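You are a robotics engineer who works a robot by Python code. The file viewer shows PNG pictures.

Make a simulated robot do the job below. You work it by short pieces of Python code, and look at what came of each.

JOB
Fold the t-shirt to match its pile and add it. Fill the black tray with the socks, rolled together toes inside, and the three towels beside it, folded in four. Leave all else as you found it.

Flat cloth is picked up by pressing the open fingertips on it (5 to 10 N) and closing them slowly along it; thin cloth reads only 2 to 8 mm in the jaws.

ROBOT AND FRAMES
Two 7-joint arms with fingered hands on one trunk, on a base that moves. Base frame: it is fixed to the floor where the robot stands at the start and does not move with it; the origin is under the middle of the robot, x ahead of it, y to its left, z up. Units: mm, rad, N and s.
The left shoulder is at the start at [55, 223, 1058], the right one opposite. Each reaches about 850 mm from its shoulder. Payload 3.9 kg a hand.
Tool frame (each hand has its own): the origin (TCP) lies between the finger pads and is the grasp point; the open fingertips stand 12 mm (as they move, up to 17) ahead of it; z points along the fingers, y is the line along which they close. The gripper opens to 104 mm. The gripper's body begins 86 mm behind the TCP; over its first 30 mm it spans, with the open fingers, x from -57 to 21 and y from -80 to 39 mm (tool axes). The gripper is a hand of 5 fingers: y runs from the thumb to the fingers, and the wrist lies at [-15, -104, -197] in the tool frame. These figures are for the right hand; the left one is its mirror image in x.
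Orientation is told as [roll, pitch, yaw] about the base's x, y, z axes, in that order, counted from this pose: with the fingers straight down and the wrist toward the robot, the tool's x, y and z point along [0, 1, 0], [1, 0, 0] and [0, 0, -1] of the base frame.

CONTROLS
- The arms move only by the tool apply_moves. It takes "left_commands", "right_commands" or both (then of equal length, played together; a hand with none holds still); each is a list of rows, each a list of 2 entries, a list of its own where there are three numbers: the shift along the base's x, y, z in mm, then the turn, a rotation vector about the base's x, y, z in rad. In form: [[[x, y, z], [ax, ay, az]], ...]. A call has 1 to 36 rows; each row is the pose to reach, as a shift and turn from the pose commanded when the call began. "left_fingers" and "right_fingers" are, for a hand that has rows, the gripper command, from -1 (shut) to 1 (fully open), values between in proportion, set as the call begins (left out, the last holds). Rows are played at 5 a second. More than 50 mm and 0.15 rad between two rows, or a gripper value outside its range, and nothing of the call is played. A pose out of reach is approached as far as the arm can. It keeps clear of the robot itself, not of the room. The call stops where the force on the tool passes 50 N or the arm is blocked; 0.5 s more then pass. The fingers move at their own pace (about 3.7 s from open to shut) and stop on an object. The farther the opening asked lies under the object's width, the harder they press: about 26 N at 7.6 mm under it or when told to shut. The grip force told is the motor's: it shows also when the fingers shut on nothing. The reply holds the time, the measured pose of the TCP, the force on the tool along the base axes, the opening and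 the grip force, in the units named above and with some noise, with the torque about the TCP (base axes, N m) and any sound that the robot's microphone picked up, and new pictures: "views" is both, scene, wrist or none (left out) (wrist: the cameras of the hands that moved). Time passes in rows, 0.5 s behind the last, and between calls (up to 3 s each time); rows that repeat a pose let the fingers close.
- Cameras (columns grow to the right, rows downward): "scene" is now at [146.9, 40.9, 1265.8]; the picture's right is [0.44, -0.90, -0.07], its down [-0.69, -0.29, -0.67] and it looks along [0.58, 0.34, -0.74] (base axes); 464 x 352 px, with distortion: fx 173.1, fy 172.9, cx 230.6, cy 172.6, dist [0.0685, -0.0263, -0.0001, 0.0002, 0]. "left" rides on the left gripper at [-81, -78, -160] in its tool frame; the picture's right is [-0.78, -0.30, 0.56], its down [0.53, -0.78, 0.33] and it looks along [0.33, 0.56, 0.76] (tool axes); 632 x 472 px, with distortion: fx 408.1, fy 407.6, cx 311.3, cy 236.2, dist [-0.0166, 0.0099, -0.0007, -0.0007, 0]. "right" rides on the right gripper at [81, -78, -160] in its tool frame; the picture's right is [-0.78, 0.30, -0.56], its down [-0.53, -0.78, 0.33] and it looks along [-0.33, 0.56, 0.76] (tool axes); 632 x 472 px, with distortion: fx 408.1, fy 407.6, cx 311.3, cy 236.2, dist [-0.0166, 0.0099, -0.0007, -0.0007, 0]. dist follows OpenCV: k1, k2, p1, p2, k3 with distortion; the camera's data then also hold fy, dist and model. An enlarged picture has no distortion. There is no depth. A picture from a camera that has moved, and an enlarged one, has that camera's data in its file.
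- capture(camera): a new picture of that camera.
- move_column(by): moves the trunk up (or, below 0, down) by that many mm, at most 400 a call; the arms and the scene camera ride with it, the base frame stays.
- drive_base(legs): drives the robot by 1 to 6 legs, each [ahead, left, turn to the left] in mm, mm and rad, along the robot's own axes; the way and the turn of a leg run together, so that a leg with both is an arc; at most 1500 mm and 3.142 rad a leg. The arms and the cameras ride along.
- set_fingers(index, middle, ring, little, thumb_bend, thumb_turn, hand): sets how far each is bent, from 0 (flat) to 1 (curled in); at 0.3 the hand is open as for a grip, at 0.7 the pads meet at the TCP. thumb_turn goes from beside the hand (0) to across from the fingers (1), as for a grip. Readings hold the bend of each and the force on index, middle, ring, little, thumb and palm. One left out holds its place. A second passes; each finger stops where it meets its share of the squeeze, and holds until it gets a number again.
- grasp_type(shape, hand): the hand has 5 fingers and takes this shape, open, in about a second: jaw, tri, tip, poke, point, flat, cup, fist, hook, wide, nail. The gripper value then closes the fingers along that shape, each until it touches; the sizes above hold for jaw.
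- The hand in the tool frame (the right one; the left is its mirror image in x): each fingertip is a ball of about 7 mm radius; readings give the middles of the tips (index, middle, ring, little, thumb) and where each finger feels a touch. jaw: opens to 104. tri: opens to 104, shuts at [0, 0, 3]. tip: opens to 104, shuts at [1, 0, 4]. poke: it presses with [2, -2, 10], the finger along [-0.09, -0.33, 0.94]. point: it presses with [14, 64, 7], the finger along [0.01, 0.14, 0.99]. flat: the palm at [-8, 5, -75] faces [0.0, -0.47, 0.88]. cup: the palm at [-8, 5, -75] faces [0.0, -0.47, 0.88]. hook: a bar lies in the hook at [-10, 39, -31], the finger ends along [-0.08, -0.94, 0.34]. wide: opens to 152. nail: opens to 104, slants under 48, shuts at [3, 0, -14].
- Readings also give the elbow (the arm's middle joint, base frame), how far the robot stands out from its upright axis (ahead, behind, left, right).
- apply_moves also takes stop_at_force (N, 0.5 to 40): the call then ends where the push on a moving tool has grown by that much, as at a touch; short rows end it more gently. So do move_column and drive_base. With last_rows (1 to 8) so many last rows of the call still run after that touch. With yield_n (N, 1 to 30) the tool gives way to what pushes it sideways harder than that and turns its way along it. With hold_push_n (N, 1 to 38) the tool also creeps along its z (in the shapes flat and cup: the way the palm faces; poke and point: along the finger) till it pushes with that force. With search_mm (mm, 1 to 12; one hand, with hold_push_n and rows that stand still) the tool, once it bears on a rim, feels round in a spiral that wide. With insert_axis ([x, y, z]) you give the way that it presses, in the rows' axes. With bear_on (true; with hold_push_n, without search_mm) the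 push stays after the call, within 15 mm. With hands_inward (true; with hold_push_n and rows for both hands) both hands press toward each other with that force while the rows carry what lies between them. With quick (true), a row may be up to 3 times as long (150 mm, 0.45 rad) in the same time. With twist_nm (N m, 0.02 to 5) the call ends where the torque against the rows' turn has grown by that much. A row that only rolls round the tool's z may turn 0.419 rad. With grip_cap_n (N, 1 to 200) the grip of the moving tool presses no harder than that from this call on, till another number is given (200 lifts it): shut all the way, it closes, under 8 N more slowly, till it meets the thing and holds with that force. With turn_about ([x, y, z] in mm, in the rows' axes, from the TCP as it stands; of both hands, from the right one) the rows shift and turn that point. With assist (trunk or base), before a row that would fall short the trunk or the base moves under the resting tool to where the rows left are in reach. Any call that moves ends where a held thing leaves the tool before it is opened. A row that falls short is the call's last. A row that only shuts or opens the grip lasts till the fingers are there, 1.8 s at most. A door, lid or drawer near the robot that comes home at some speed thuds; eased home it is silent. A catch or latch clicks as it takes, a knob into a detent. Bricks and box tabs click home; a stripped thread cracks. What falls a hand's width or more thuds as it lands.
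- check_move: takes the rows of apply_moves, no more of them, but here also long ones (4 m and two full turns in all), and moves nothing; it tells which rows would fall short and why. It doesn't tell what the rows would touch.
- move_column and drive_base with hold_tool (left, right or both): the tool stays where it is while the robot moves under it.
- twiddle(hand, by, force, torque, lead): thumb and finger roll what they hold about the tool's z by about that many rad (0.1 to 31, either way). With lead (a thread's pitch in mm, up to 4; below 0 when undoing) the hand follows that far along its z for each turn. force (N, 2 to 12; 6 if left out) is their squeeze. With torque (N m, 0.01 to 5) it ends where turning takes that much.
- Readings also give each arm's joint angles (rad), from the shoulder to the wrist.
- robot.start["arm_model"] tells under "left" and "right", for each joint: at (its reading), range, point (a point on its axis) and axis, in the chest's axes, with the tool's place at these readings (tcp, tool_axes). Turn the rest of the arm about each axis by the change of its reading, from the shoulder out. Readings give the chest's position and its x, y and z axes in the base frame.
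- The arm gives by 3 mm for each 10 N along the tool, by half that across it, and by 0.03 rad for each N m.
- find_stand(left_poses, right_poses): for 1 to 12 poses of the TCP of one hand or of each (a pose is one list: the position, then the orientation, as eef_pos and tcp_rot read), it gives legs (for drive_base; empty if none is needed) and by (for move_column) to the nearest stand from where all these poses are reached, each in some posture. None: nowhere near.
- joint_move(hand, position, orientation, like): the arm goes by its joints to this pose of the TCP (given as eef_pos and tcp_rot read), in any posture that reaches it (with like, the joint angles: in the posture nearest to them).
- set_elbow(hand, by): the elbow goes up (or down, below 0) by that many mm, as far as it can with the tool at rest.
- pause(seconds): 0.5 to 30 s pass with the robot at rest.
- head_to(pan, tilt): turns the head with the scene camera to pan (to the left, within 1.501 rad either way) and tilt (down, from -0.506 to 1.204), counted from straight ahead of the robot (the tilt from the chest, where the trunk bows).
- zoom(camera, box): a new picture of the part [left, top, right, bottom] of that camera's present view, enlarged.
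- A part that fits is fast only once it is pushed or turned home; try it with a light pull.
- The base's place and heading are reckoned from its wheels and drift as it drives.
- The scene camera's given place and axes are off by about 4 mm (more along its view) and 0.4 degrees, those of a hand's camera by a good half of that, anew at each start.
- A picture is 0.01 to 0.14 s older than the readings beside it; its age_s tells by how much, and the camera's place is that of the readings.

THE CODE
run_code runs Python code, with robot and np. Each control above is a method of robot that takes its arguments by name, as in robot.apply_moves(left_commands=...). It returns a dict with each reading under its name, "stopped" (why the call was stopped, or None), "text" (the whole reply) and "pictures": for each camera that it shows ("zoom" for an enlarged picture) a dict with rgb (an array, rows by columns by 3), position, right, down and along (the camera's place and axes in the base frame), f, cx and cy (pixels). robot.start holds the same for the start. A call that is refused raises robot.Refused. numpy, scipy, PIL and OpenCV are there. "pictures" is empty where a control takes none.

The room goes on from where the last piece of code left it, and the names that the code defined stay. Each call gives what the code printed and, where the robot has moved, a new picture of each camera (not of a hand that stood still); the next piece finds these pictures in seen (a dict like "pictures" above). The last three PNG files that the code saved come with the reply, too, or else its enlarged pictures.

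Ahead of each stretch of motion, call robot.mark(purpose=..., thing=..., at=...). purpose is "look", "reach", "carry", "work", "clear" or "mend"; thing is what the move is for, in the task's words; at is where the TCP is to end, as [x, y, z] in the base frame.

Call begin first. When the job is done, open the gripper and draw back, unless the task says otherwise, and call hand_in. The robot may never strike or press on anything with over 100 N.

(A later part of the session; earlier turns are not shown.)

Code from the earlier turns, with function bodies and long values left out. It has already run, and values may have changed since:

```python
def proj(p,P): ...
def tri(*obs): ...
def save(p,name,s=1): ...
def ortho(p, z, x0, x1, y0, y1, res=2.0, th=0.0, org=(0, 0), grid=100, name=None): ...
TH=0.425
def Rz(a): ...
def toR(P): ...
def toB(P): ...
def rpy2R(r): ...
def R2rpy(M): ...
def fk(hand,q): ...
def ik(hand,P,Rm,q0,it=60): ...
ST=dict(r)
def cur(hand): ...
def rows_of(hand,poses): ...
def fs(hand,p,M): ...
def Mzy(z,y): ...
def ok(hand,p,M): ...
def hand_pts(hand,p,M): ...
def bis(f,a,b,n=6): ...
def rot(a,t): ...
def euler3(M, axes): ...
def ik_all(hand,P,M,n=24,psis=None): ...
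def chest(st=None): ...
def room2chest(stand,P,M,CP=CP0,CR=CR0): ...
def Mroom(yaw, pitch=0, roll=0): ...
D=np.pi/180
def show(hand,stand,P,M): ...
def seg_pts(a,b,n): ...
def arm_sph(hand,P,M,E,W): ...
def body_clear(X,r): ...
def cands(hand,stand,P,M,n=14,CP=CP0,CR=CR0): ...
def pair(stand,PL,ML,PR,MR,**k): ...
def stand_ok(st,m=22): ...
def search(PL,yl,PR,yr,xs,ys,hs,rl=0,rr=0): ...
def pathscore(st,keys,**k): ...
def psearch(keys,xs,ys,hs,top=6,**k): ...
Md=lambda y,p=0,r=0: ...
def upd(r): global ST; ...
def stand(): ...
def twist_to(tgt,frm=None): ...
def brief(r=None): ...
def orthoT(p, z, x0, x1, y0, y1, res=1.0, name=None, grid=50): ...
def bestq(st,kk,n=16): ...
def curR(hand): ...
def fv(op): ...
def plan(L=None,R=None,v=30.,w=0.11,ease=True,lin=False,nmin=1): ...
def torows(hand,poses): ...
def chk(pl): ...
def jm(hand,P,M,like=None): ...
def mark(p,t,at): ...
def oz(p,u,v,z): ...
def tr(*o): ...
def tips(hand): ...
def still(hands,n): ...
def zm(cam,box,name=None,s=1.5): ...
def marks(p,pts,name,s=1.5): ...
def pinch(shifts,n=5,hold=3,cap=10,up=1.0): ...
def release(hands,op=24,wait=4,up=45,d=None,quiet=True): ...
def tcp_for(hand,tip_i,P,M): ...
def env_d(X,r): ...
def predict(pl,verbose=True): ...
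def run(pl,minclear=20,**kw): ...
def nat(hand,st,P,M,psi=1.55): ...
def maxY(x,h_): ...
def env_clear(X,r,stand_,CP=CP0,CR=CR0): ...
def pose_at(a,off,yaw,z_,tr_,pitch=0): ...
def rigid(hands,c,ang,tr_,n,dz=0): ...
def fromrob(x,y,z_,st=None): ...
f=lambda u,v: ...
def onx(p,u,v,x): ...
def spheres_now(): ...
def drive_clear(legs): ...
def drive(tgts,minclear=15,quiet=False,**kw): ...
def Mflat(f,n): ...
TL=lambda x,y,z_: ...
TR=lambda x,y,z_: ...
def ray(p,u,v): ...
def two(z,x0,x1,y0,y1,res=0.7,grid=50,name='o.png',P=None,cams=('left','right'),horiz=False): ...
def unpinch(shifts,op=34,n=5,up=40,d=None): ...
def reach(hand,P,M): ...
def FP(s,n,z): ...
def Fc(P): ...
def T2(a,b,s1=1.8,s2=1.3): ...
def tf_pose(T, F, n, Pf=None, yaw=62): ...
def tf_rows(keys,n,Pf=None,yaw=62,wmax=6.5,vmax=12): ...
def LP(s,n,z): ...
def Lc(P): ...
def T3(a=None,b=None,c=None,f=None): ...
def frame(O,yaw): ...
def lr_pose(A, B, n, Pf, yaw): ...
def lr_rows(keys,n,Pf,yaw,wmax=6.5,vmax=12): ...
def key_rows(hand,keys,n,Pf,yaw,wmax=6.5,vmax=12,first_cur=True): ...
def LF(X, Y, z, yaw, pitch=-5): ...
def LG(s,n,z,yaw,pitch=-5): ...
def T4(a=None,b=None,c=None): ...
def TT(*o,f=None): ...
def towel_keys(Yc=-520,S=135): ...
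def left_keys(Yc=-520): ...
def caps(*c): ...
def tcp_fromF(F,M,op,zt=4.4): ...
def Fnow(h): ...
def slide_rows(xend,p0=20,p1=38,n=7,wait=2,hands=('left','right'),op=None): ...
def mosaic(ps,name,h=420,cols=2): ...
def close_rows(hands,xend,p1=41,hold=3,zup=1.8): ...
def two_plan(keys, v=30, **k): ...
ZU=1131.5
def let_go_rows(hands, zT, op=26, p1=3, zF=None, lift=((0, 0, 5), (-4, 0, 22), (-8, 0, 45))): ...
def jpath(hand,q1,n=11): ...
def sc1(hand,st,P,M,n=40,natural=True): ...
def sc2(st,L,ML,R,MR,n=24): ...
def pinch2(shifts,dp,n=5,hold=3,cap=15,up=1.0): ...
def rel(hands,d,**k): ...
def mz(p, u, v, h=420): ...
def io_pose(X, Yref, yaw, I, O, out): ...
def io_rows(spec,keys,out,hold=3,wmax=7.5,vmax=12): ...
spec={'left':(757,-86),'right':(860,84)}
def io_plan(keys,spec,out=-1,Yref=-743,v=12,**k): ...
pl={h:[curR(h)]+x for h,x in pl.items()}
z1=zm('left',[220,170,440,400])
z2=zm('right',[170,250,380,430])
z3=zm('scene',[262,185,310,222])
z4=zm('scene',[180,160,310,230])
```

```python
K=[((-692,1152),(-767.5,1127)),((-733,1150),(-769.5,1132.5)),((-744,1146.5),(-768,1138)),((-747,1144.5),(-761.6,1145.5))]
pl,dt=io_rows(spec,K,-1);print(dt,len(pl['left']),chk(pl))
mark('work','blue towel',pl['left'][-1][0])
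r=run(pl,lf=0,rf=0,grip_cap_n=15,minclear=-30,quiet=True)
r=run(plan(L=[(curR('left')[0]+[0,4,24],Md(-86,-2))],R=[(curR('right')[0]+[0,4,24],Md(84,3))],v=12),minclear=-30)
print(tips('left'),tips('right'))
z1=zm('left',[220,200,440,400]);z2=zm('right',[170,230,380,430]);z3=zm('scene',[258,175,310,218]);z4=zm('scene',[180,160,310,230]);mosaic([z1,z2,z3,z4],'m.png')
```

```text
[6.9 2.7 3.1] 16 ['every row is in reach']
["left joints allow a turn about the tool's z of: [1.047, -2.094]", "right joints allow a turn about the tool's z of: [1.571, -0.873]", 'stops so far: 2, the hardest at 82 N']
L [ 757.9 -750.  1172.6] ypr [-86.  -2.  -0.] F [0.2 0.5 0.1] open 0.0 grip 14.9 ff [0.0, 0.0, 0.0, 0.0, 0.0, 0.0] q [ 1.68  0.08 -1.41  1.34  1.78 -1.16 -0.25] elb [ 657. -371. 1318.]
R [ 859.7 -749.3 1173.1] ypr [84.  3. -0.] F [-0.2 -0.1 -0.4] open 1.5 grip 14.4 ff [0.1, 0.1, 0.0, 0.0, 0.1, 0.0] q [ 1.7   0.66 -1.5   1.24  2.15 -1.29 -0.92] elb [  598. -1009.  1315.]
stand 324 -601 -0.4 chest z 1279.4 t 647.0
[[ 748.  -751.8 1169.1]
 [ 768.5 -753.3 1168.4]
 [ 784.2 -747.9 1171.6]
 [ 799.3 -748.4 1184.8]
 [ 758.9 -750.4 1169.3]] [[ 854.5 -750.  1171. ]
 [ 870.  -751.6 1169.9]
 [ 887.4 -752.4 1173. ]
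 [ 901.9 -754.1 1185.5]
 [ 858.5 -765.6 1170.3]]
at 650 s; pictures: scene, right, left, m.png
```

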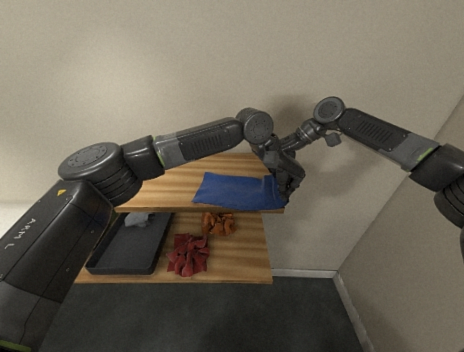

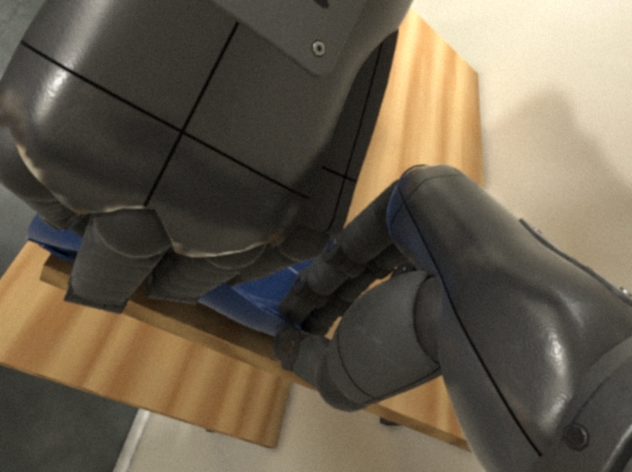

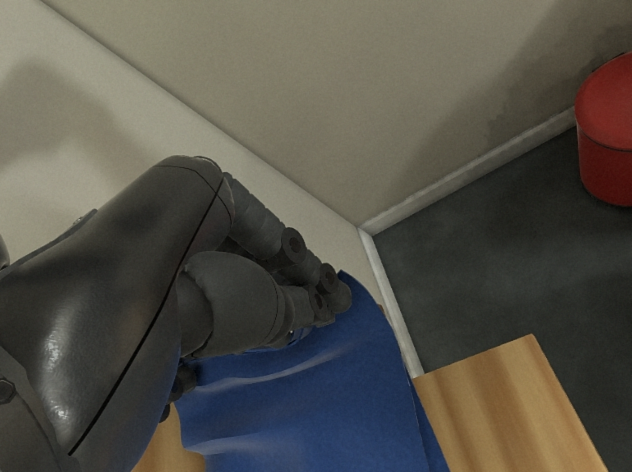

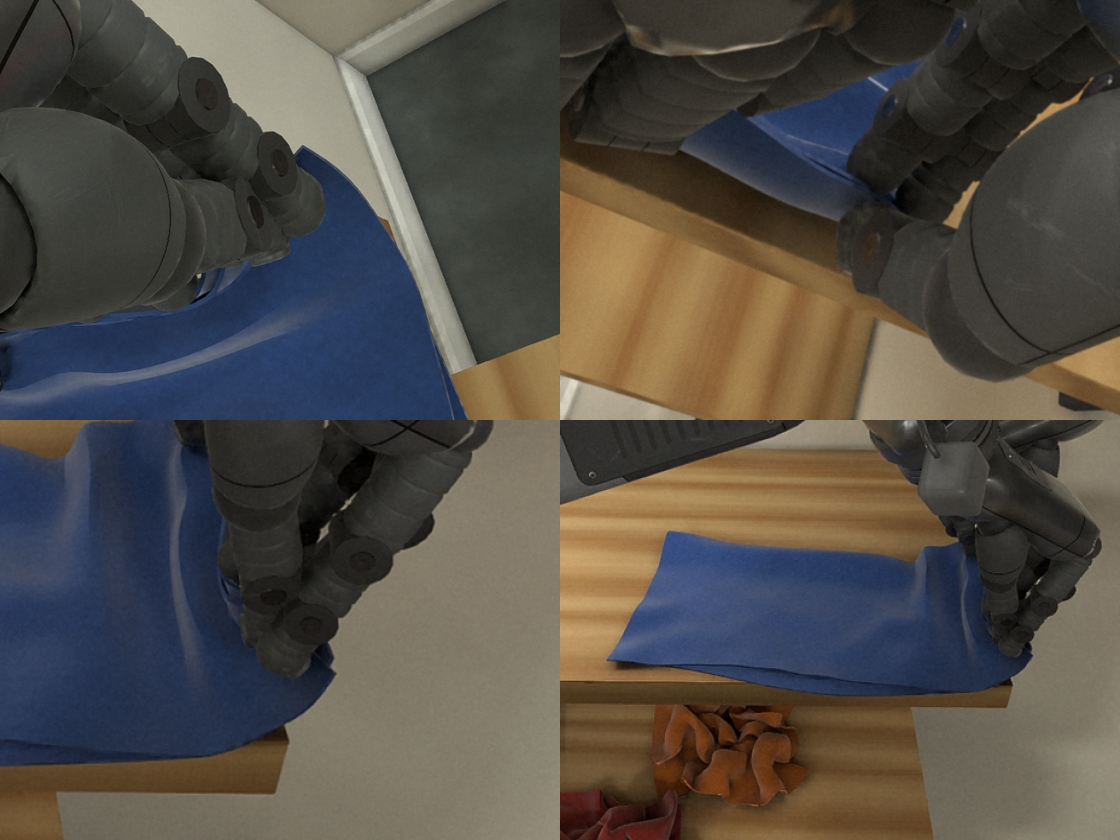

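```python
print([oz(*mz(z4,u,v),z_) for u,v,z_ in [(47,240,ZU+3),(106,111,ZU+8),(85,170,ZU+4)]])
L=[((765,-700,1232),Md(-86,3)),((777,-632,1256),Md(-87,8)),((788,-562,1228),Md(-88,13)),((794,-522,1182),Md(-88,16)),((795,-511,1157),Md(-88,18))]
R=[((867,-702,1232),Md(83,1)),((879,-639,1256),Md(81,-1)),((890,-573,1228),Md(79,-3)),((896,-536,1183),Md(77,-4)),((897,-525,1159),Md(77,-4))]
pl=plan(L=L,R=R,v=24);print(len(pl['left']),chk(pl));predict(pl)
mark('work','blue towel',L[-1][0])
r=run(pl,minclear=5)
pS,pL,pR=caps('scene','left','right');z4=zm('scene',[170,150,290,225],'z.png',1.6)
```

```text
[array([ 773.9, -483.6, 1134.5]), array([ 923.3, -506.6, 1139.5]), array([ 849. , -499.1, 1135.5])]
15 ['every row is in reach']
pred left {} elbow end [ 577. -166. 1232.] q [ 1.34  0.77 -1.12  1.58  2.08 -1.16 -0.83]
pred right {} elbow end [ 656. -805. 1332.] q [ 1.74 -0.01 -1.61  0.73  2.05 -1.19 -0.65]
["left joints allow a turn about the tool's z of: [2.269, -4.014]", "right joints allow a turn about the tool's z of: [1.92, -0.175]", 'stops so far: 2, the hardest at 82 N']
L [ 795.4 -511.4 1156.8] ypr [-88.  18.  -0.] F [ 0.5 -0.  -0.1] open 0.0 grip 3.3 ff [0.1, 0.1, 0.1, 0.1, 0.0, 0.0] q [ 1.36  0.76 -1.14  1.57  2.08 -1.16 -0.82] elb [ 578. -165. 1235.]
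R [ 896.6 -525.1 1159. ] ypr [77. -4.  0.] F [-0.3 -0.3  0. ] open 1.5 grip 15.1 ff [0.0, 0.1, 0.0, 0.0, 0.1, 0.0] q [ 1.75  0.01 -1.64  0.75  2.08 -1.19 -0.66] elb [ 652. -807. 1336.]
stand 324 -601 -0.4 chest z 1278.6 t 657.0
at 659 s; pictures: scene, right, left, z.png
```

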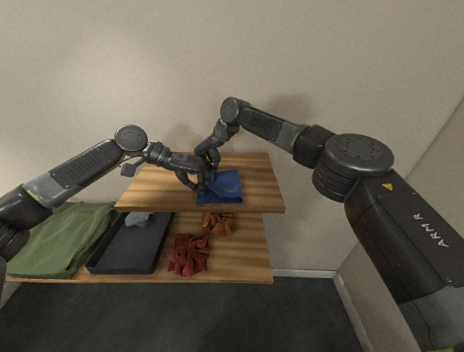

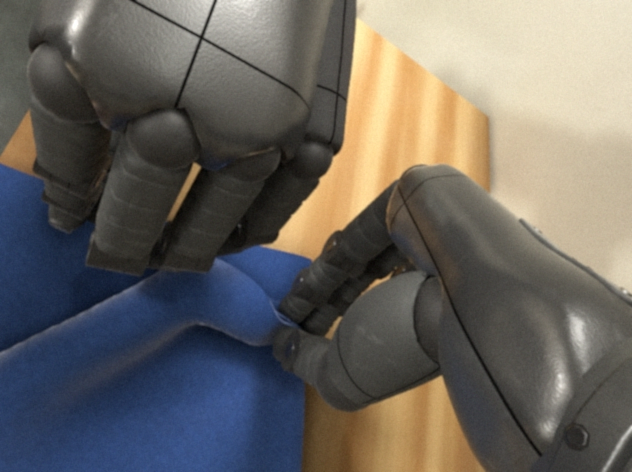

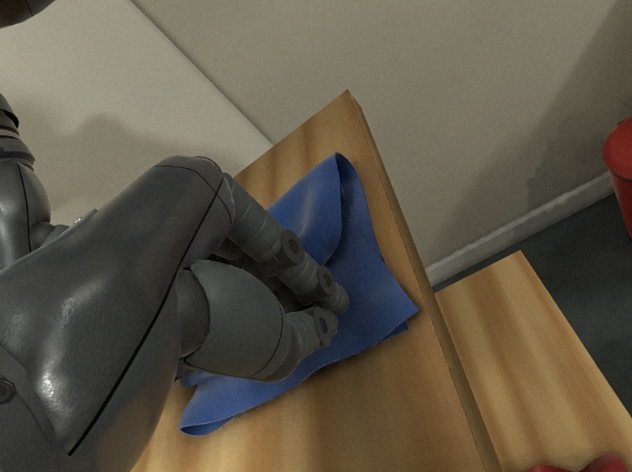

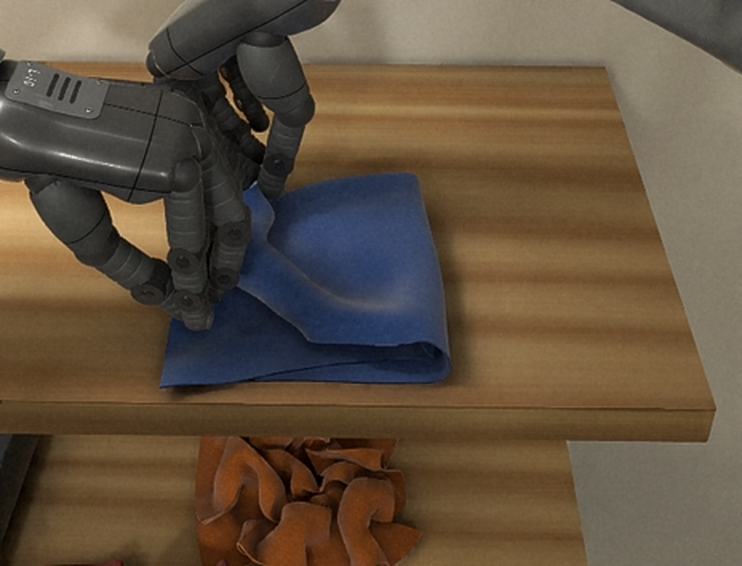

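```python
for yw,p_ in [(-20,50),(-30,50),(-20,40),(-30,60)]:
    print(yw,p_,[sc1('left',(324,-601,0),P,Md(yw,p_)) for P in [(735,-570,1175),(810,-600,1165),(800,-470,1165)]])
L=[((785,-505,1190),Md(-75,22)),((745,-530,1195),Md(-45,38)),((735,-565,1180),Md(-28,48))]
R=[((897,-527,1175),None),((896,-534,1195),None),((895,-542,1208),None)]
pl=plan(L=L,R=R,v=24);print(len(pl['left']),chk(pl));predict(pl)
```

```text
-20 50 [82, 80, 88]
-30 50 [100, 70, 77]
-20 40 [93, 93, 100]
-30 60 [96, 55, 64]
13 ['every row is in reach']
pred left {} elbow end [ 540. -163. 1141.] q [ 0.94  0.77 -1.12  2.48 -0.02 -1.13  1.16]
pred right {} elbow end [ 651. -811. 1359.] q [ 1.82  0.02 -1.61  0.72  2.11 -1.28 -0.66]
at 659 s; pictures: scene
```

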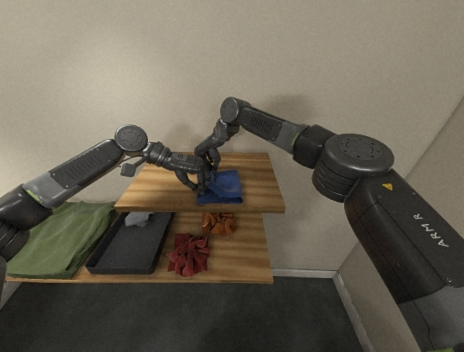

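```python
mark('mend','blue towel',L[-1][0])
r=run(pl,lf=44,minclear=5)
pS,pL,pR=caps('scene','left','right');z4=zm('scene',[170,150,290,225],'z.png',1.6);print(tips('left'))
```

```text
["left joints allow a turn about the tool's z of: [1.222, 0.0]", "right joints allow a turn about the tool's z of: [1.92, -0.175]", 'stops so far: 2, the hardest at 82 N']
L [ 734.6 -564.6 1180.2] ypr [-28.  48.   0.] F [0.7 0.  0. ] open 44.0 grip 0.1 ff [0.0, 0.1, 0.0, 0.1, 0.0, 0.0] q [ 0.9   0.75 -1.09  2.52 -0.04 -1.18  1.12] elb [ 535. -167. 1130.]
R [ 895.4 -542.2 1208.2] ypr [77. -4.  0.] F [0.  0.3 0.2] open 1.5 grip 15.1 ff [0.0, 0.1, 0.1, 0.1, 0.0, 0.0] q [ 1.81  0.03 -1.59  0.72  2.09 -1.28 -0.66] elb [ 649. -812. 1358.]
stand 324 -601 -0.4 chest z 1279.4 t 661.7
[[ 752.  -580.2 1199.4]
 [ 759.9 -565.5 1199.6]
 [ 764.6 -549.5 1201.3]
 [ 764.2 -532.9 1211.4]
 [ 719.  -556.9 1155.7]]
at 662 s; pictures: scene, right, left, z.png
```

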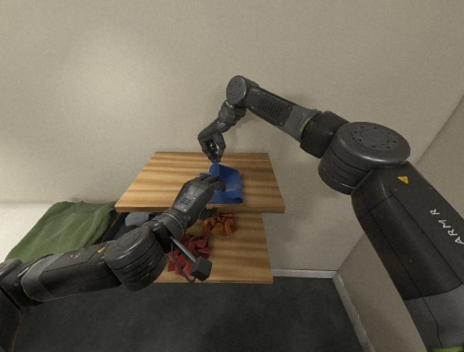

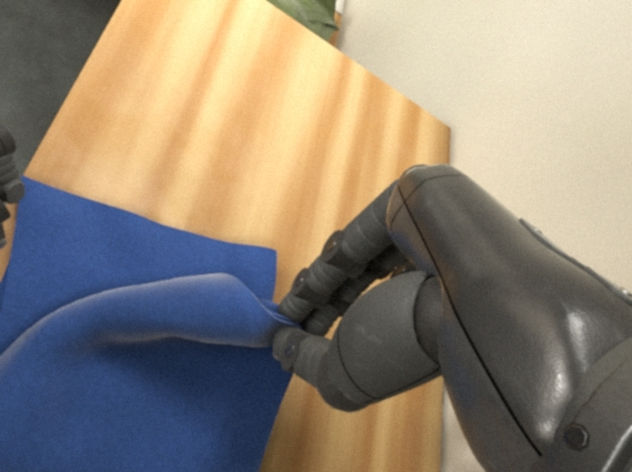

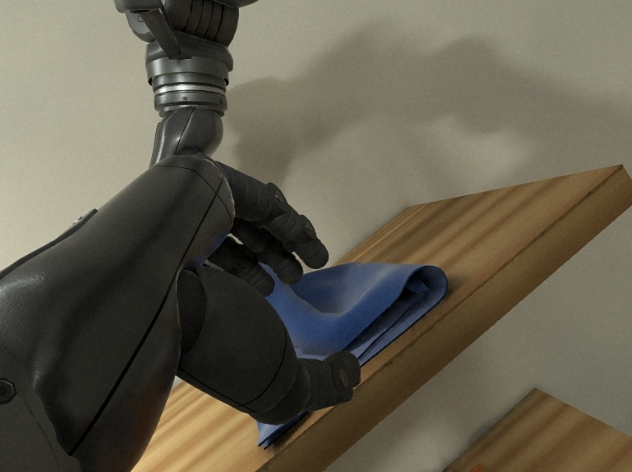

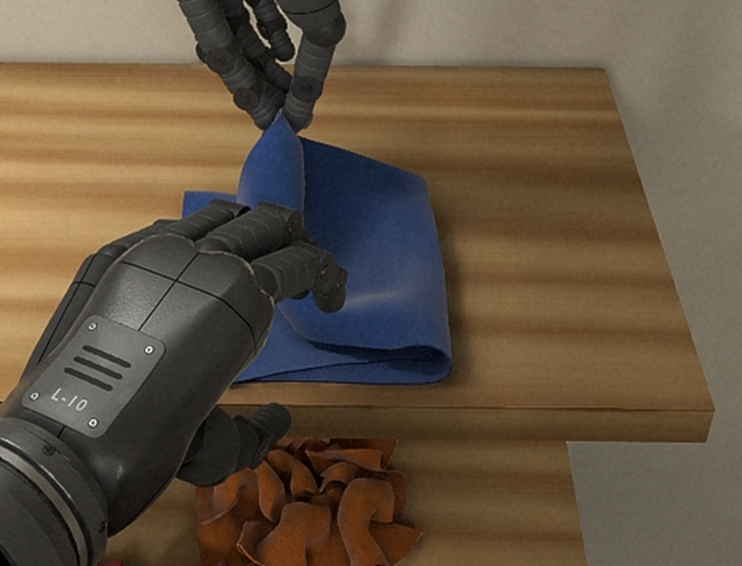

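```python
z1=zm('left',[270,230,470,400],'z1.png',1.4);z2=zm('scene',[205,180,255,212],'z2.png',1.6)
```

```text
at 662 s; pictures: z1.png, z2.png
```

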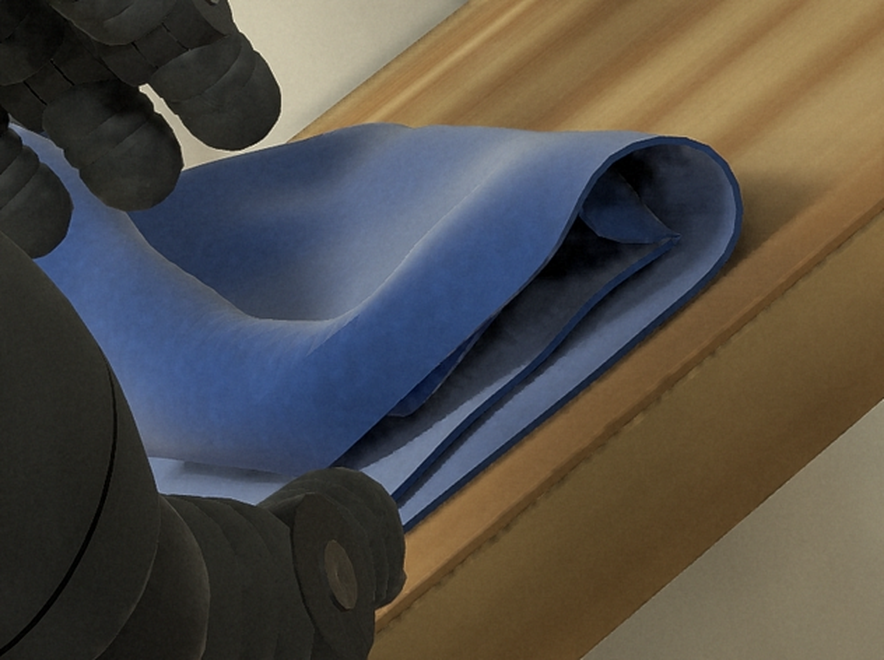

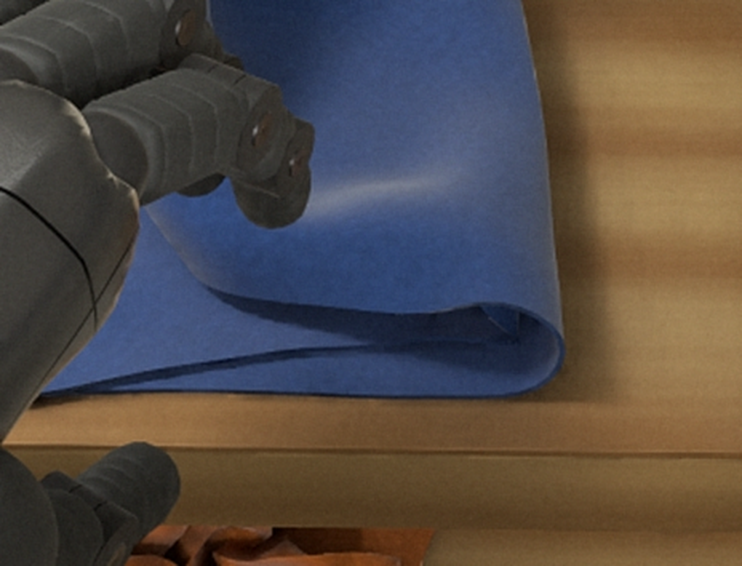

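```python
mark('mend','blue towel',[868,-725,1155])
L=[((742,-520,1195),Md(-42,38)),((775,-465,1205),Md(-62,22)),((830,-455,1205),Md(-78,8))]
R=[((888,-610,1250),Md(80,0)),((876,-690,1220),Md(82,4)),((866,-738,1156),Md(82,10))]
pl=plan(L=L,R=R,v=28);print(len(pl['left']),chk(pl));predict(pl)
r=run(pl,lf=27,minclear=5)
pS,pL,pR=caps('scene','left','right');z4=zm('scene',[170,150,300,228],'z.png',1.6)
```

```text
12 ['every row is in reach']
pred left {} elbow end [ 580. -162. 1288.] q [ 1.58  0.78 -1.24  1.45  2.02 -1.28 -0.68]
pred right {} elbow end [  597. -1017.  1291.] q [ 1.61  0.69 -1.46  1.25  2.2  -1.19 -0.96]
["left joints allow a turn about the tool's z of: [1.222, -4.014]", "right joints allow a turn about the tool's z of: [3.84, -1.047]", 'stops so far: 2, the hardest at 82 N']
L [ 830.5 -455.4 1204.8] ypr [-78.   8.  -0.] F [0.7 0.2 0.1] open 27.8 grip 0.1 ff [0.0, 0.0, 0.0, 0.1, 0.0, 0.0] q [ 1.56  0.77 -1.2   1.45  2.   -1.3  -0.67] elb [ 580. -164. 1283.]
R [ 866.2 -738.1 1155.4] ypr [82. 10.  0.] F [-0.2 -0.1  0.3] open 1.5 grip 14.8 ff [0.0, 0.0, 0.0, 0.0, 0.0, 0.0] q [ 1.61  0.7  -1.46  1.25  2.21 -1.18 -0.96] elb [  594. -1018.  1292.]
stand 324 -601 -0.4 chest z 1279.4 t 665.3
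at 665 s; pictures: scene, right, left, z.png
```

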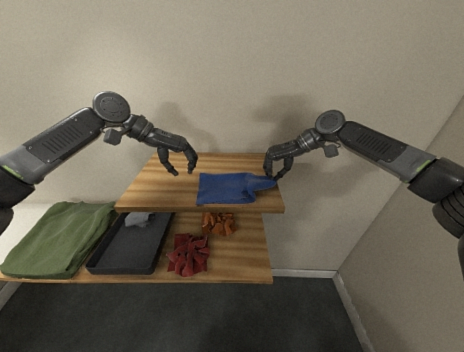

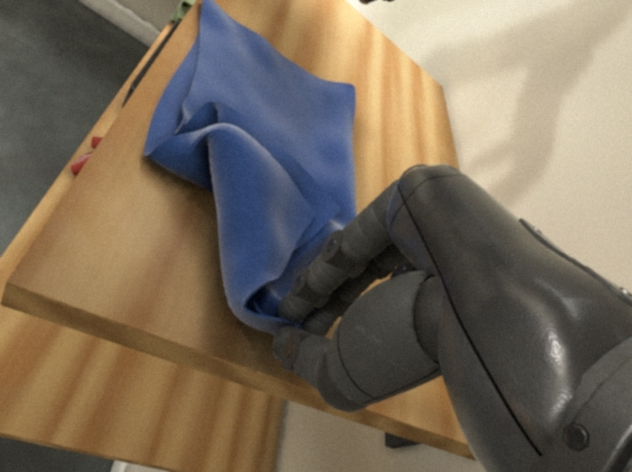

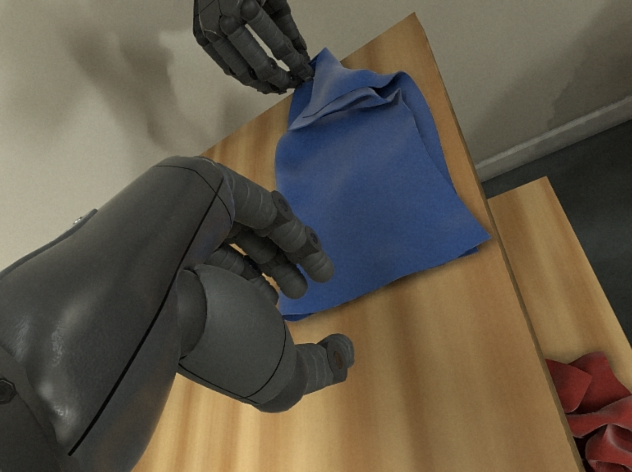

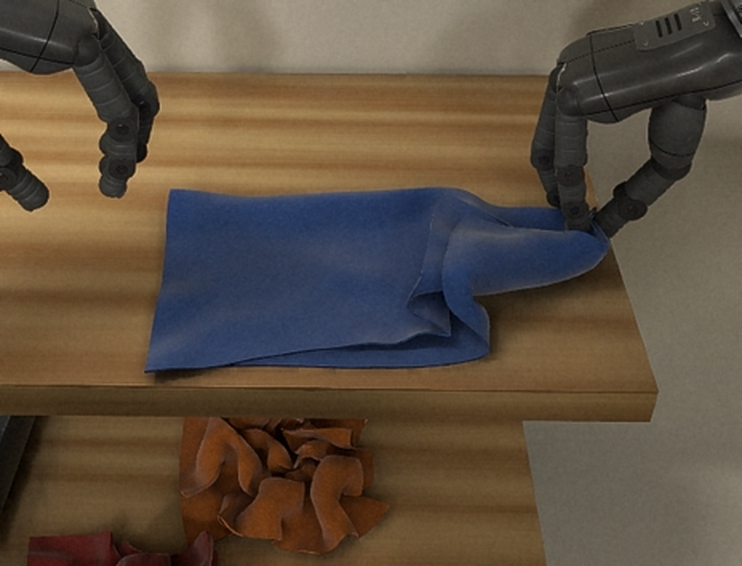

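```python
z1=zm('left',[400,180,540,290],'z1.png',1.0)
a=ortho(pL,ZU+3,730,950,-600,-460,res=0.3,th=TH,grid=10,name='o.png')
print(tr((pL,492,238),(z4,146/1.6,371/1.6)),oz(pL,478,250,ZU+1.5),oz(pL,487,200,ZU),oz(pL,540,345,ZU),oz(pL,416,13,ZU))
```

```text
(array([ 757.3, -498.3, 1139.8]), [1.8, 1.8]) [ 766.2 -496.4 1133. ] [ 752.3 -527.5 1131.5] [ 753.3 -436.8 1131.5] [ 751.1 -752.  1131.5]
at 665 s; pictures: z1.png, o.png
```

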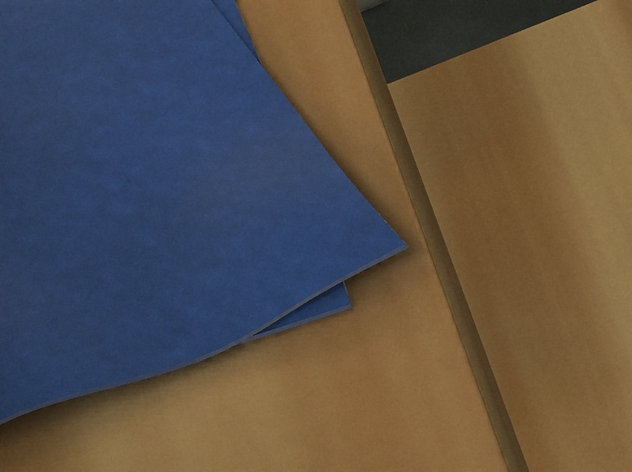

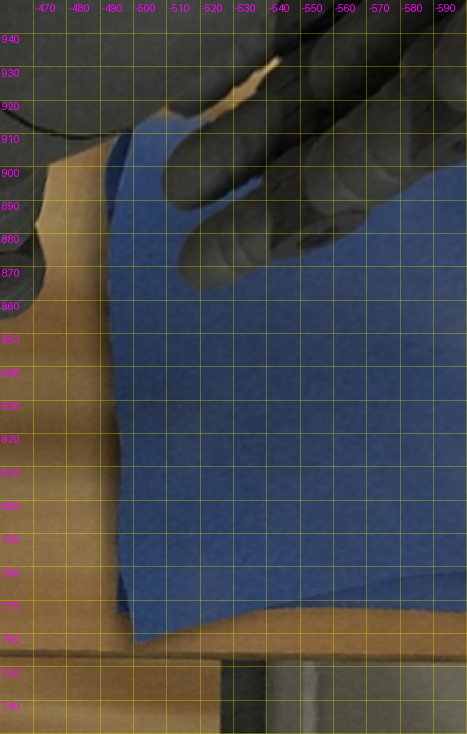

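```python
YW={'left':-30,'right':5};M5=Md(5,20)
Fc=np.array([794,-522,1145.])
p,M=curR('right')
R=[(p+[0,0,3],M),(p+[-5,0,40],Md(76,10)),((790,-625,1205),Md(38,14)),(tcp_fromF(Fc+[0,0,24],M5,62),M5),(tcp_fromF(Fc,M5,62),M5)]
L=[((835,-453,1205),None),((870,-447,1200),None),((892,-442,1197),Md(-84,3)),((892,-442,1195),None),((892,-442,1195),None)]
pl=plan(L=L,R=R,v=30);pl={h:[curR(h)]*2+x for h,x in pl.items()};print(len(pl['left']),chk(pl));predict(pl)
mark('reach','blue towel',R[-1][0])
r=run(pl,rf=62,minclear=5,quiet=True);print(Fnow('right'),ST['right_ft_force'])
mark('work','blue towel',[730,-525,1120])
r=run(slide_rows(757,hands=('right',)),hold_push_n=2.5,force=True);print(Fnow('right'))
pS,pL,pR=caps('scene','left','right');z1=zm('right',[230,170,420,330]);z2=zm('scene',[175,160,270,225]);z3=zm('left',[300,130,620,370]);mosaic([z1,z2,z3],'m.png')
```

```text
18 ['every row is in reach']
pred left {} elbow end [ 623. -226. 1298.] q [ 1.61  0.54 -1.24  0.99  1.99 -1.5  -0.97]
pred right {} elbow end [ 642. -836. 1388.] q [ 1.93  0.09 -1.85  2.    0.83 -1.5   1.96]
[ 793.7  -521.64 1146.23] [0.0, 0.3, 0.3]
["right joints allow a turn about the tool's z of: [0.873, -2.967]", 'stops so far: 2, the hardest at 82 N']
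L [ 891.4 -441.  1194.9] ypr [-84.   3.   0.] F [0.7 0.2 0.2] open 27.8 grip 0.0 ff [0.1, 0.0, 0.0, 0.0, 0.0, 0.0] q [ 1.6   0.54 -1.22  1.    1.97 -1.5  -0.96] elb [ 621. -225. 1297.]
R [ 728.8 -527.  1117.6] ypr [ 5. 38.  0.] F [1.2 1.1 1.8] open 62.5 grip 0.1 ff [0.0, 0.1, 0.1, 0.0, 0.0, 0.0] q [ 1.85 -0.04 -2.02  2.16  0.47 -1.82  2.23] elb [ 646. -794. 1362.]
stand 324 -601 -0.4 chest z 1279.4 t 673.2
[ 762.02 -524.07 1138.86]
at 673 s; pictures: scene, right, left, m.png
```

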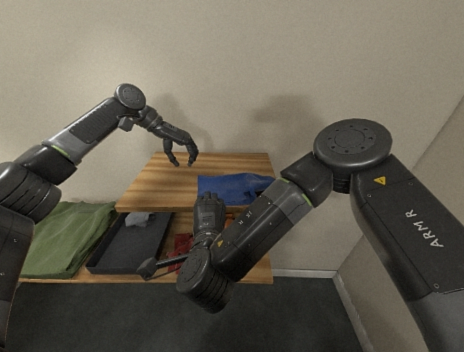

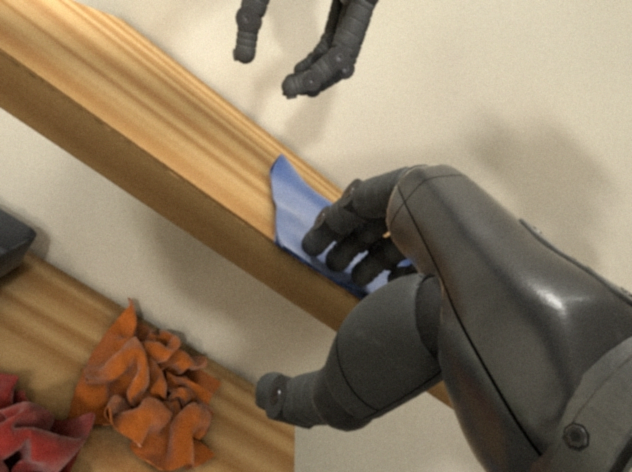

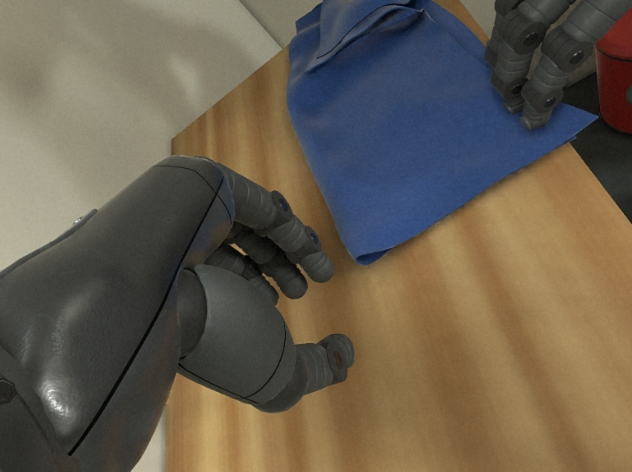

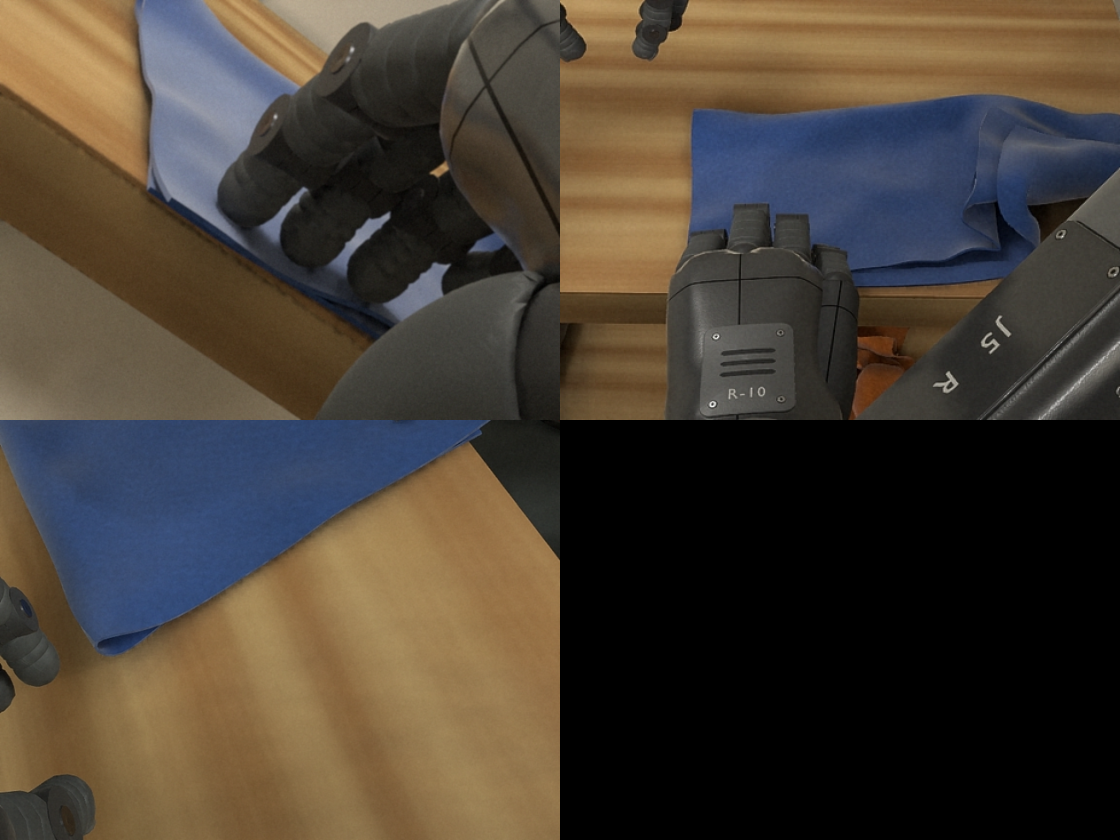

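```python
z3=zm('left',[490,60,630,165],'z1.png',1.0)
a=ortho(pL,ZU+2,720,920,-600,-470,res=0.3,th=TH,grid=10,name='o.png');print(tips('right'))
```

```text
[[ 761.2 -517.6 1139.4]
 [ 763.2 -533.9 1138.3]
 [ 761.5 -550.5 1140.7]
 [ 756.7 -566.4 1151.6]
 [ 699.1 -529.  1091.3]]
at 673 s; pictures: z1.png, o.png
```

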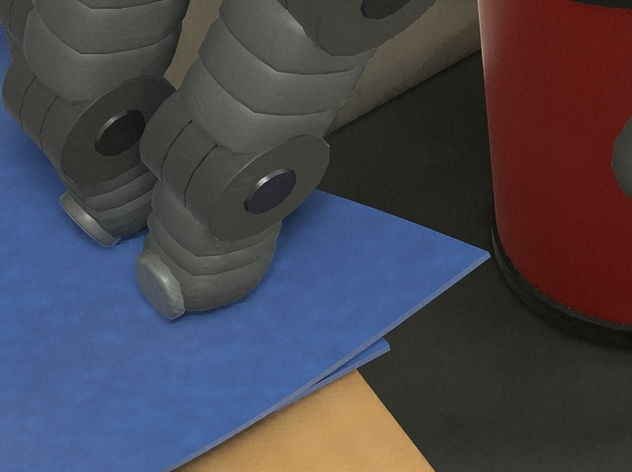

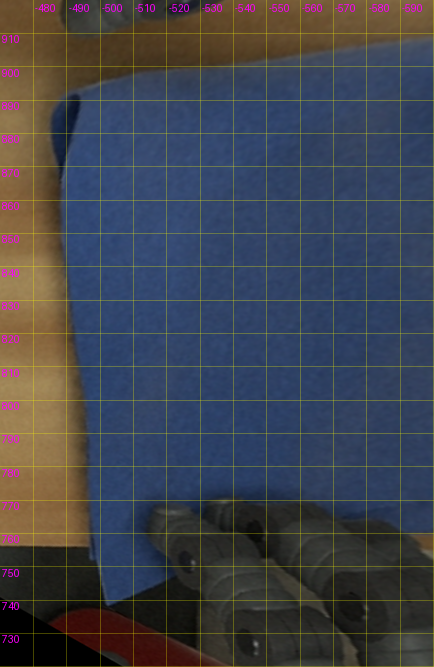

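```python
p,M=curR('right');u=np.array([np.cos(5*D),np.sin(5*D),0])
mark('work','blue towel',p)
r=run({'right':[(p+[0,0,6]+u*2,M),(p+u*12+[0,0,7],M),(p+u*16+[0,0,3.5],M)]},force=True,quiet=True)
r=run(slide_rows(757.5,p0=38,p1=38,n=5,wait=4,hands=('right',)),hold_push_n=5,force=True);print(Fnow('right'))
pL,pR=caps('left','right');z3=zm('left',[480,50,632,170],'z1.png',1.0)
a=ortho(pL,ZU+2,710,920,-600,-470,res=0.3,th=TH,grid=10,name='o.png');print(tips('right'))
```

```text
["right joints allow a turn about the tool's z of: [0.873, -2.967]", 'stops so far: 2, the hardest at 82 N']
L [ 891.3 -441.1 1195. ] ypr [-84.   3.   0.] F [0.8 0.3 0.2] open 27.8 grip 0.1 ff [0.0, 0.0, 0.0, 0.1, 0.1, 0.0] q [ 1.6   0.54 -1.22  0.99  1.97 -1.5  -0.96] elb [ 621. -225. 1297.]
R [ 735.4 -526.4 1115.3] ypr [ 5. 39.  0.] F [ 3.1  0.9 10.7] open 64.8 grip 0.0 ff [0.1, 0.1, 0.0, 0.1, 0.0, 0.0] q [ 1.83 -0.03 -2.02  2.14  0.44 -1.82  2.22] elb [ 649. -795. 1356.]
stand 324 -601 -0.4 chest z 1279.4 t 676.5
[ 769.61 -523.63 1138.15]
[[ 769.2 -517.3 1138.3]
 [ 770.5 -534.4 1138. ]
 [ 767.9 -551.4 1140.1]
 [ 762.6 -566.  1149.7]
 [ 706.2 -528.3 1088.5]]
at 677 s; pictures: scene, right, z1.png, o.png
```

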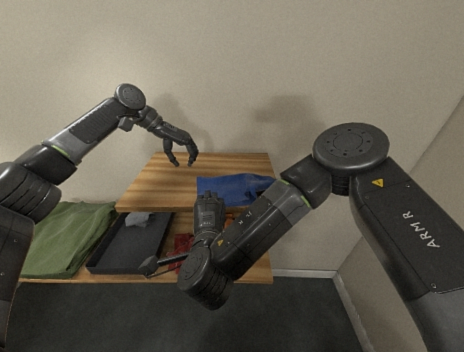

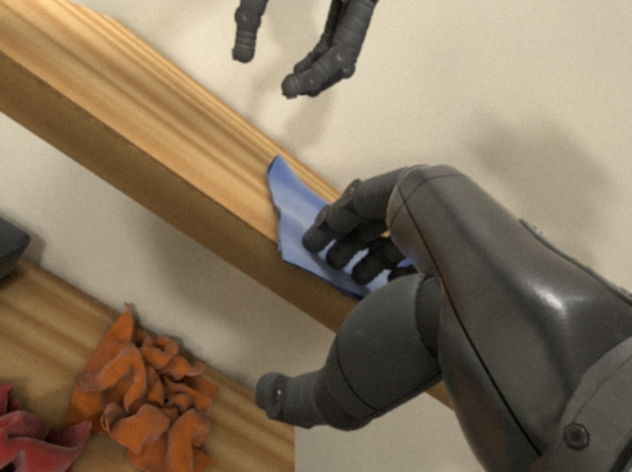

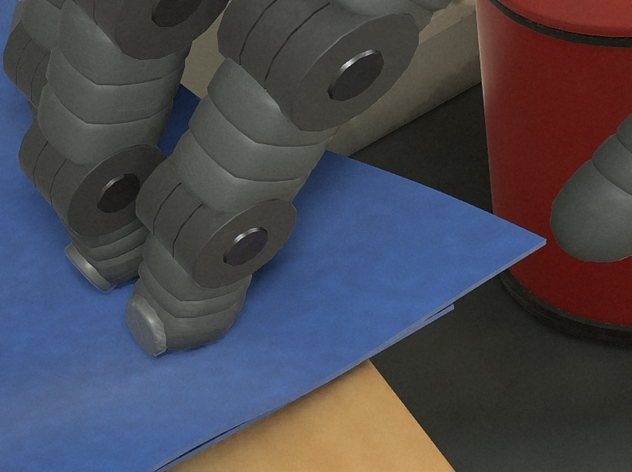

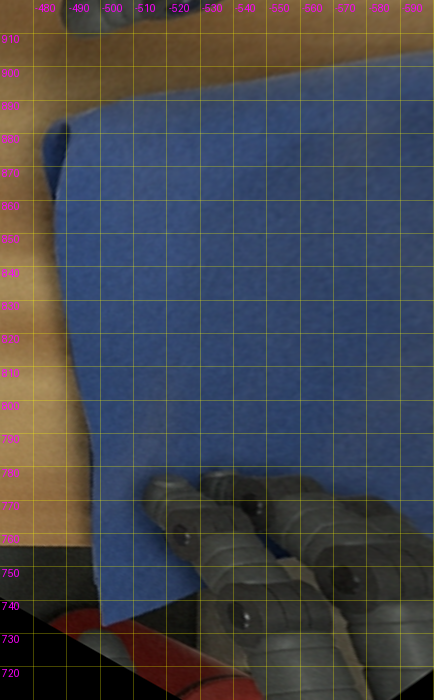

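```python
pl=close_rows(['right'],752.0,zup=3.0)
pl={'right':[(p+[0,0,2.2],M) for p,M in pl['right']]}
r=run(pl,rf=0,grip_cap_n=13,force=True)
pL,pR=caps('left','right');z3=zm('left',[490,40,632,170]);z2=zm('right',[220,210,400,360]);mosaic([z3,z2],'m.png')
a=ortho(pL,ZU+4,710,920,-600,-460,res=0.3,th=TH,grid=10,name='o.png');print(tips('right'))
```

```text
["right joints allow a turn about the tool's z of: [0.873, -2.793]", 'stops so far: 2, the hardest at 82 N']
L [ 891.7 -441.7 1195.5] ypr [-84.   3.   0.] F [ 0.3 -0.1  0.2] open 27.8 grip 0.0 ff [0.1, 0.1, 0.1, 0.1, 0.1, 0.0] q [ 1.61  0.54 -1.22  0.99  1.97 -1.5  -0.96] elb [ 622. -226. 1297.]
R [ 740.8 -526.1 1137. ] ypr [ 5. 40. -0.] F [0.2 0.5 0.1] open 30.0 grip 2.6 ff [0.1, 0.0, 0.0, 0.0, 0.1, 0.1] q [ 1.87 -0.01 -1.98  2.14  0.45 -1.82  2.17] elb [ 646. -802. 1368.]
stand 324 -601 -0.4 chest z 1279.4 t 680.1
[[ 773.7 -517.4 1159.5]
 [ 775.5 -533.9 1160.4]
 [ 743.8 -554.  1136.5]
 [ 738.8 -568.5 1147.5]
 [ 741.5 -526.6 1133. ]]
at 683 s; pictures: scene, right, m.png, o.png
```

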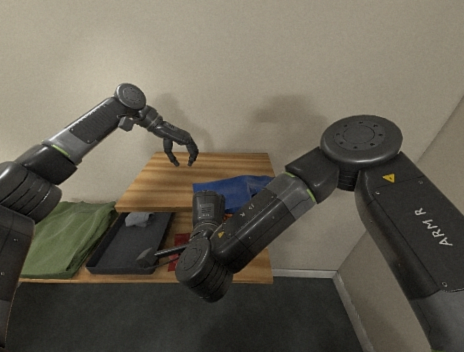

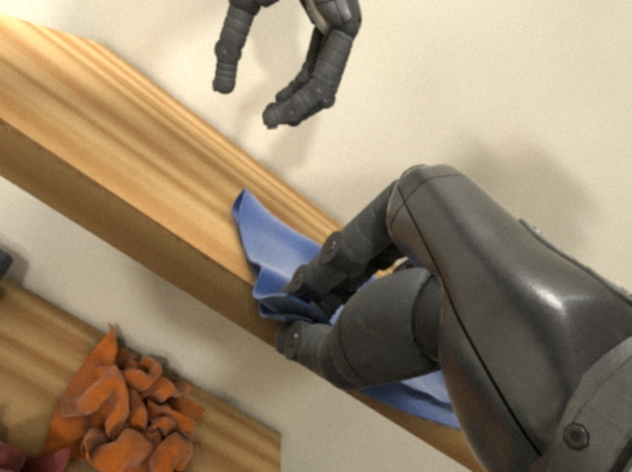

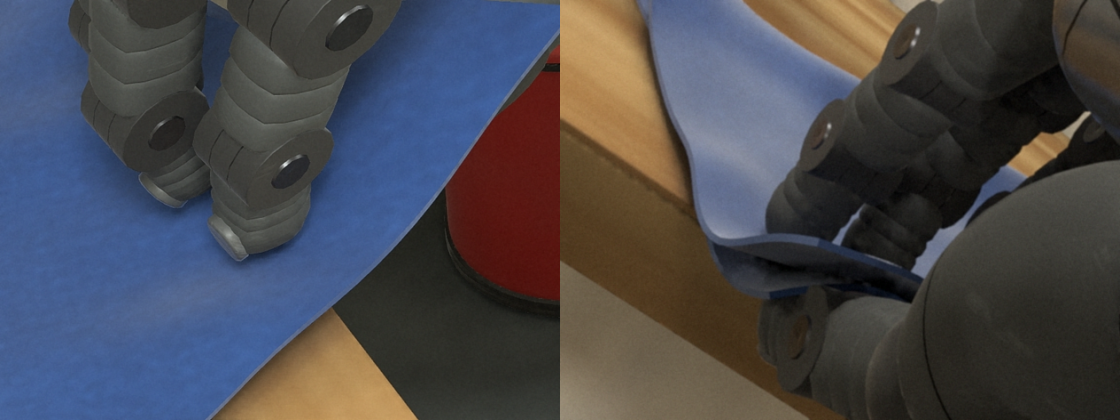

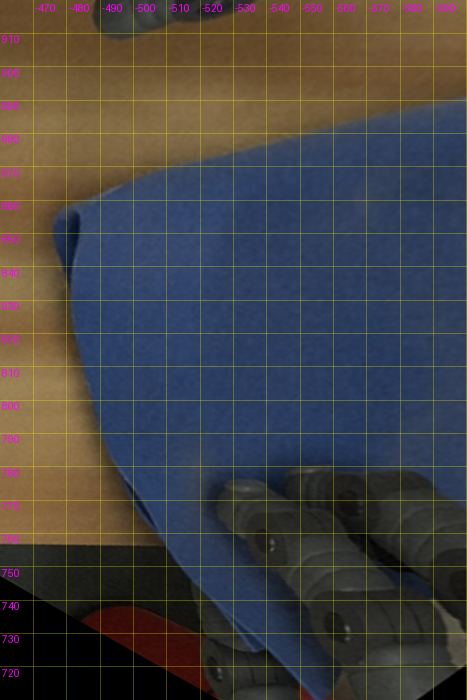

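```python
r=upd(robot.pause(seconds=0.5));brief(r);print(tips('right'),ST['right_touch'],ST['right_bend'])
pS,pL,pR=caps('scene','left','right');z3=zm('left',[440,0,632,200]);z2=zm('right',[220,210,400,360]);z4=zm('scene',[175,160,270,235]);mosaic([z3,z2,z4,pL],'m.png')
```

```text
['stops so far: 2, the hardest at 82 N']
L [ 891.5 -441.8 1195.6] ypr [-84.   3.   0.] F [ 0.4 -0.2  0. ] open 27.8 grip 0.1 ff [0.0, 0.0, 0.0, 0.1, 0.0, 0.0] q [ 1.61  0.54 -1.22  0.99  1.97 -1.5  -0.96] elb [ 622. -226. 1297.]
R [ 740.7 -526.5 1140. ] ypr [ 5. 40. -0.] F [ 0.1 -0.2  6. ] open 0.0 grip 12.9 ff [0.0, 0.1, 0.1, 0.0, 0.0, 0.0] q [ 1.87 -0.01 -1.98  2.14  0.45 -1.82  2.17] elb [ 645. -801. 1369.]
stand 324 -601 -0.4 chest z 1279.4 t 684.1
[[ 744.2 -518.7 1137.9]
 [ 749.9 -535.9 1140.7]
 [ 743.7 -554.4 1139.5]
 [ 737.7 -569.4 1150.4]
 [ 734.8 -527.9 1131. ]] [None, None, None, None, [-3.0, -2.5, 10.0]] [0.7, 0.7, 0.71, 0.72, 0.69, 1.0]
at 684 s; pictures: scene, m.png
```

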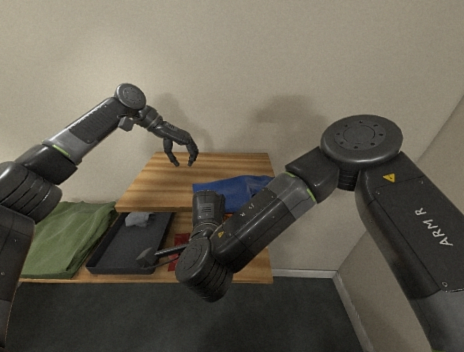

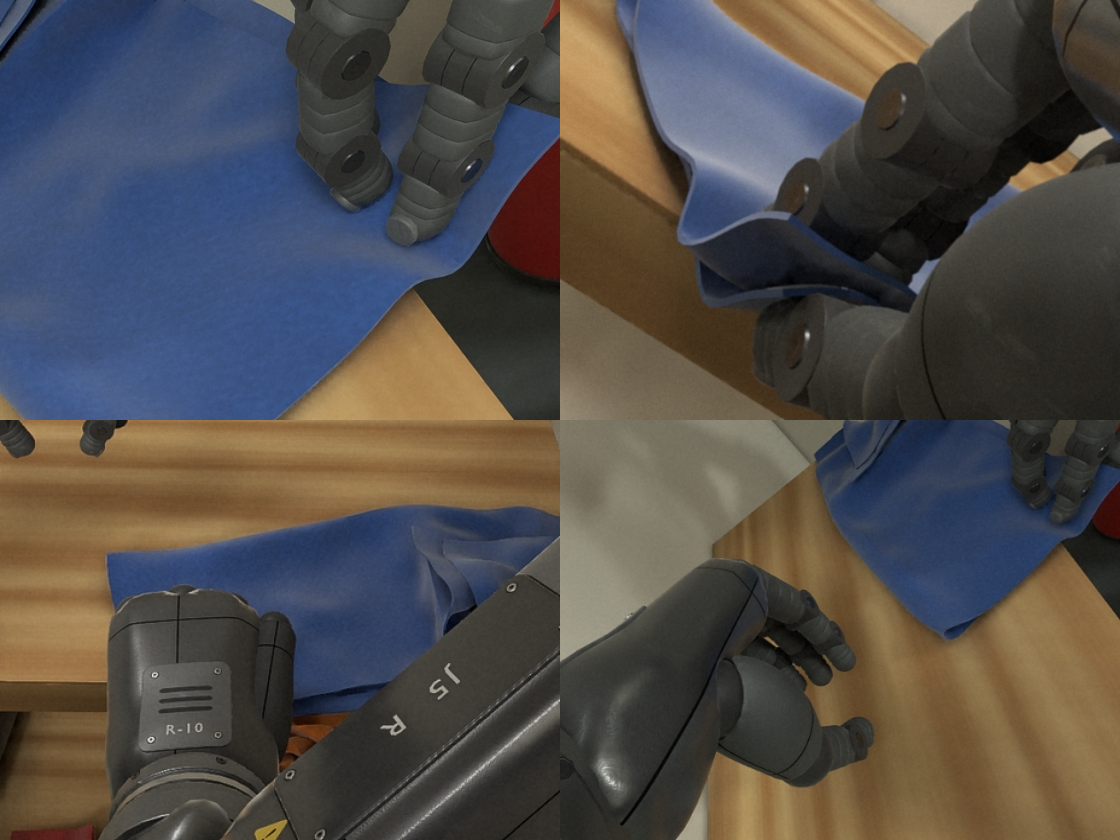

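```python
a=ortho(pL,ZU+5,730,920,-600,-450,res=0.3,th=TH,grid=10,name='o.png')
print(tr((pL,437,243),mz(z4,106,134)))
```

```text
(array([ 839.2, -472.7, 1147.9]), [2.4, 2.4])
at 684 s; pictures: o.png
```

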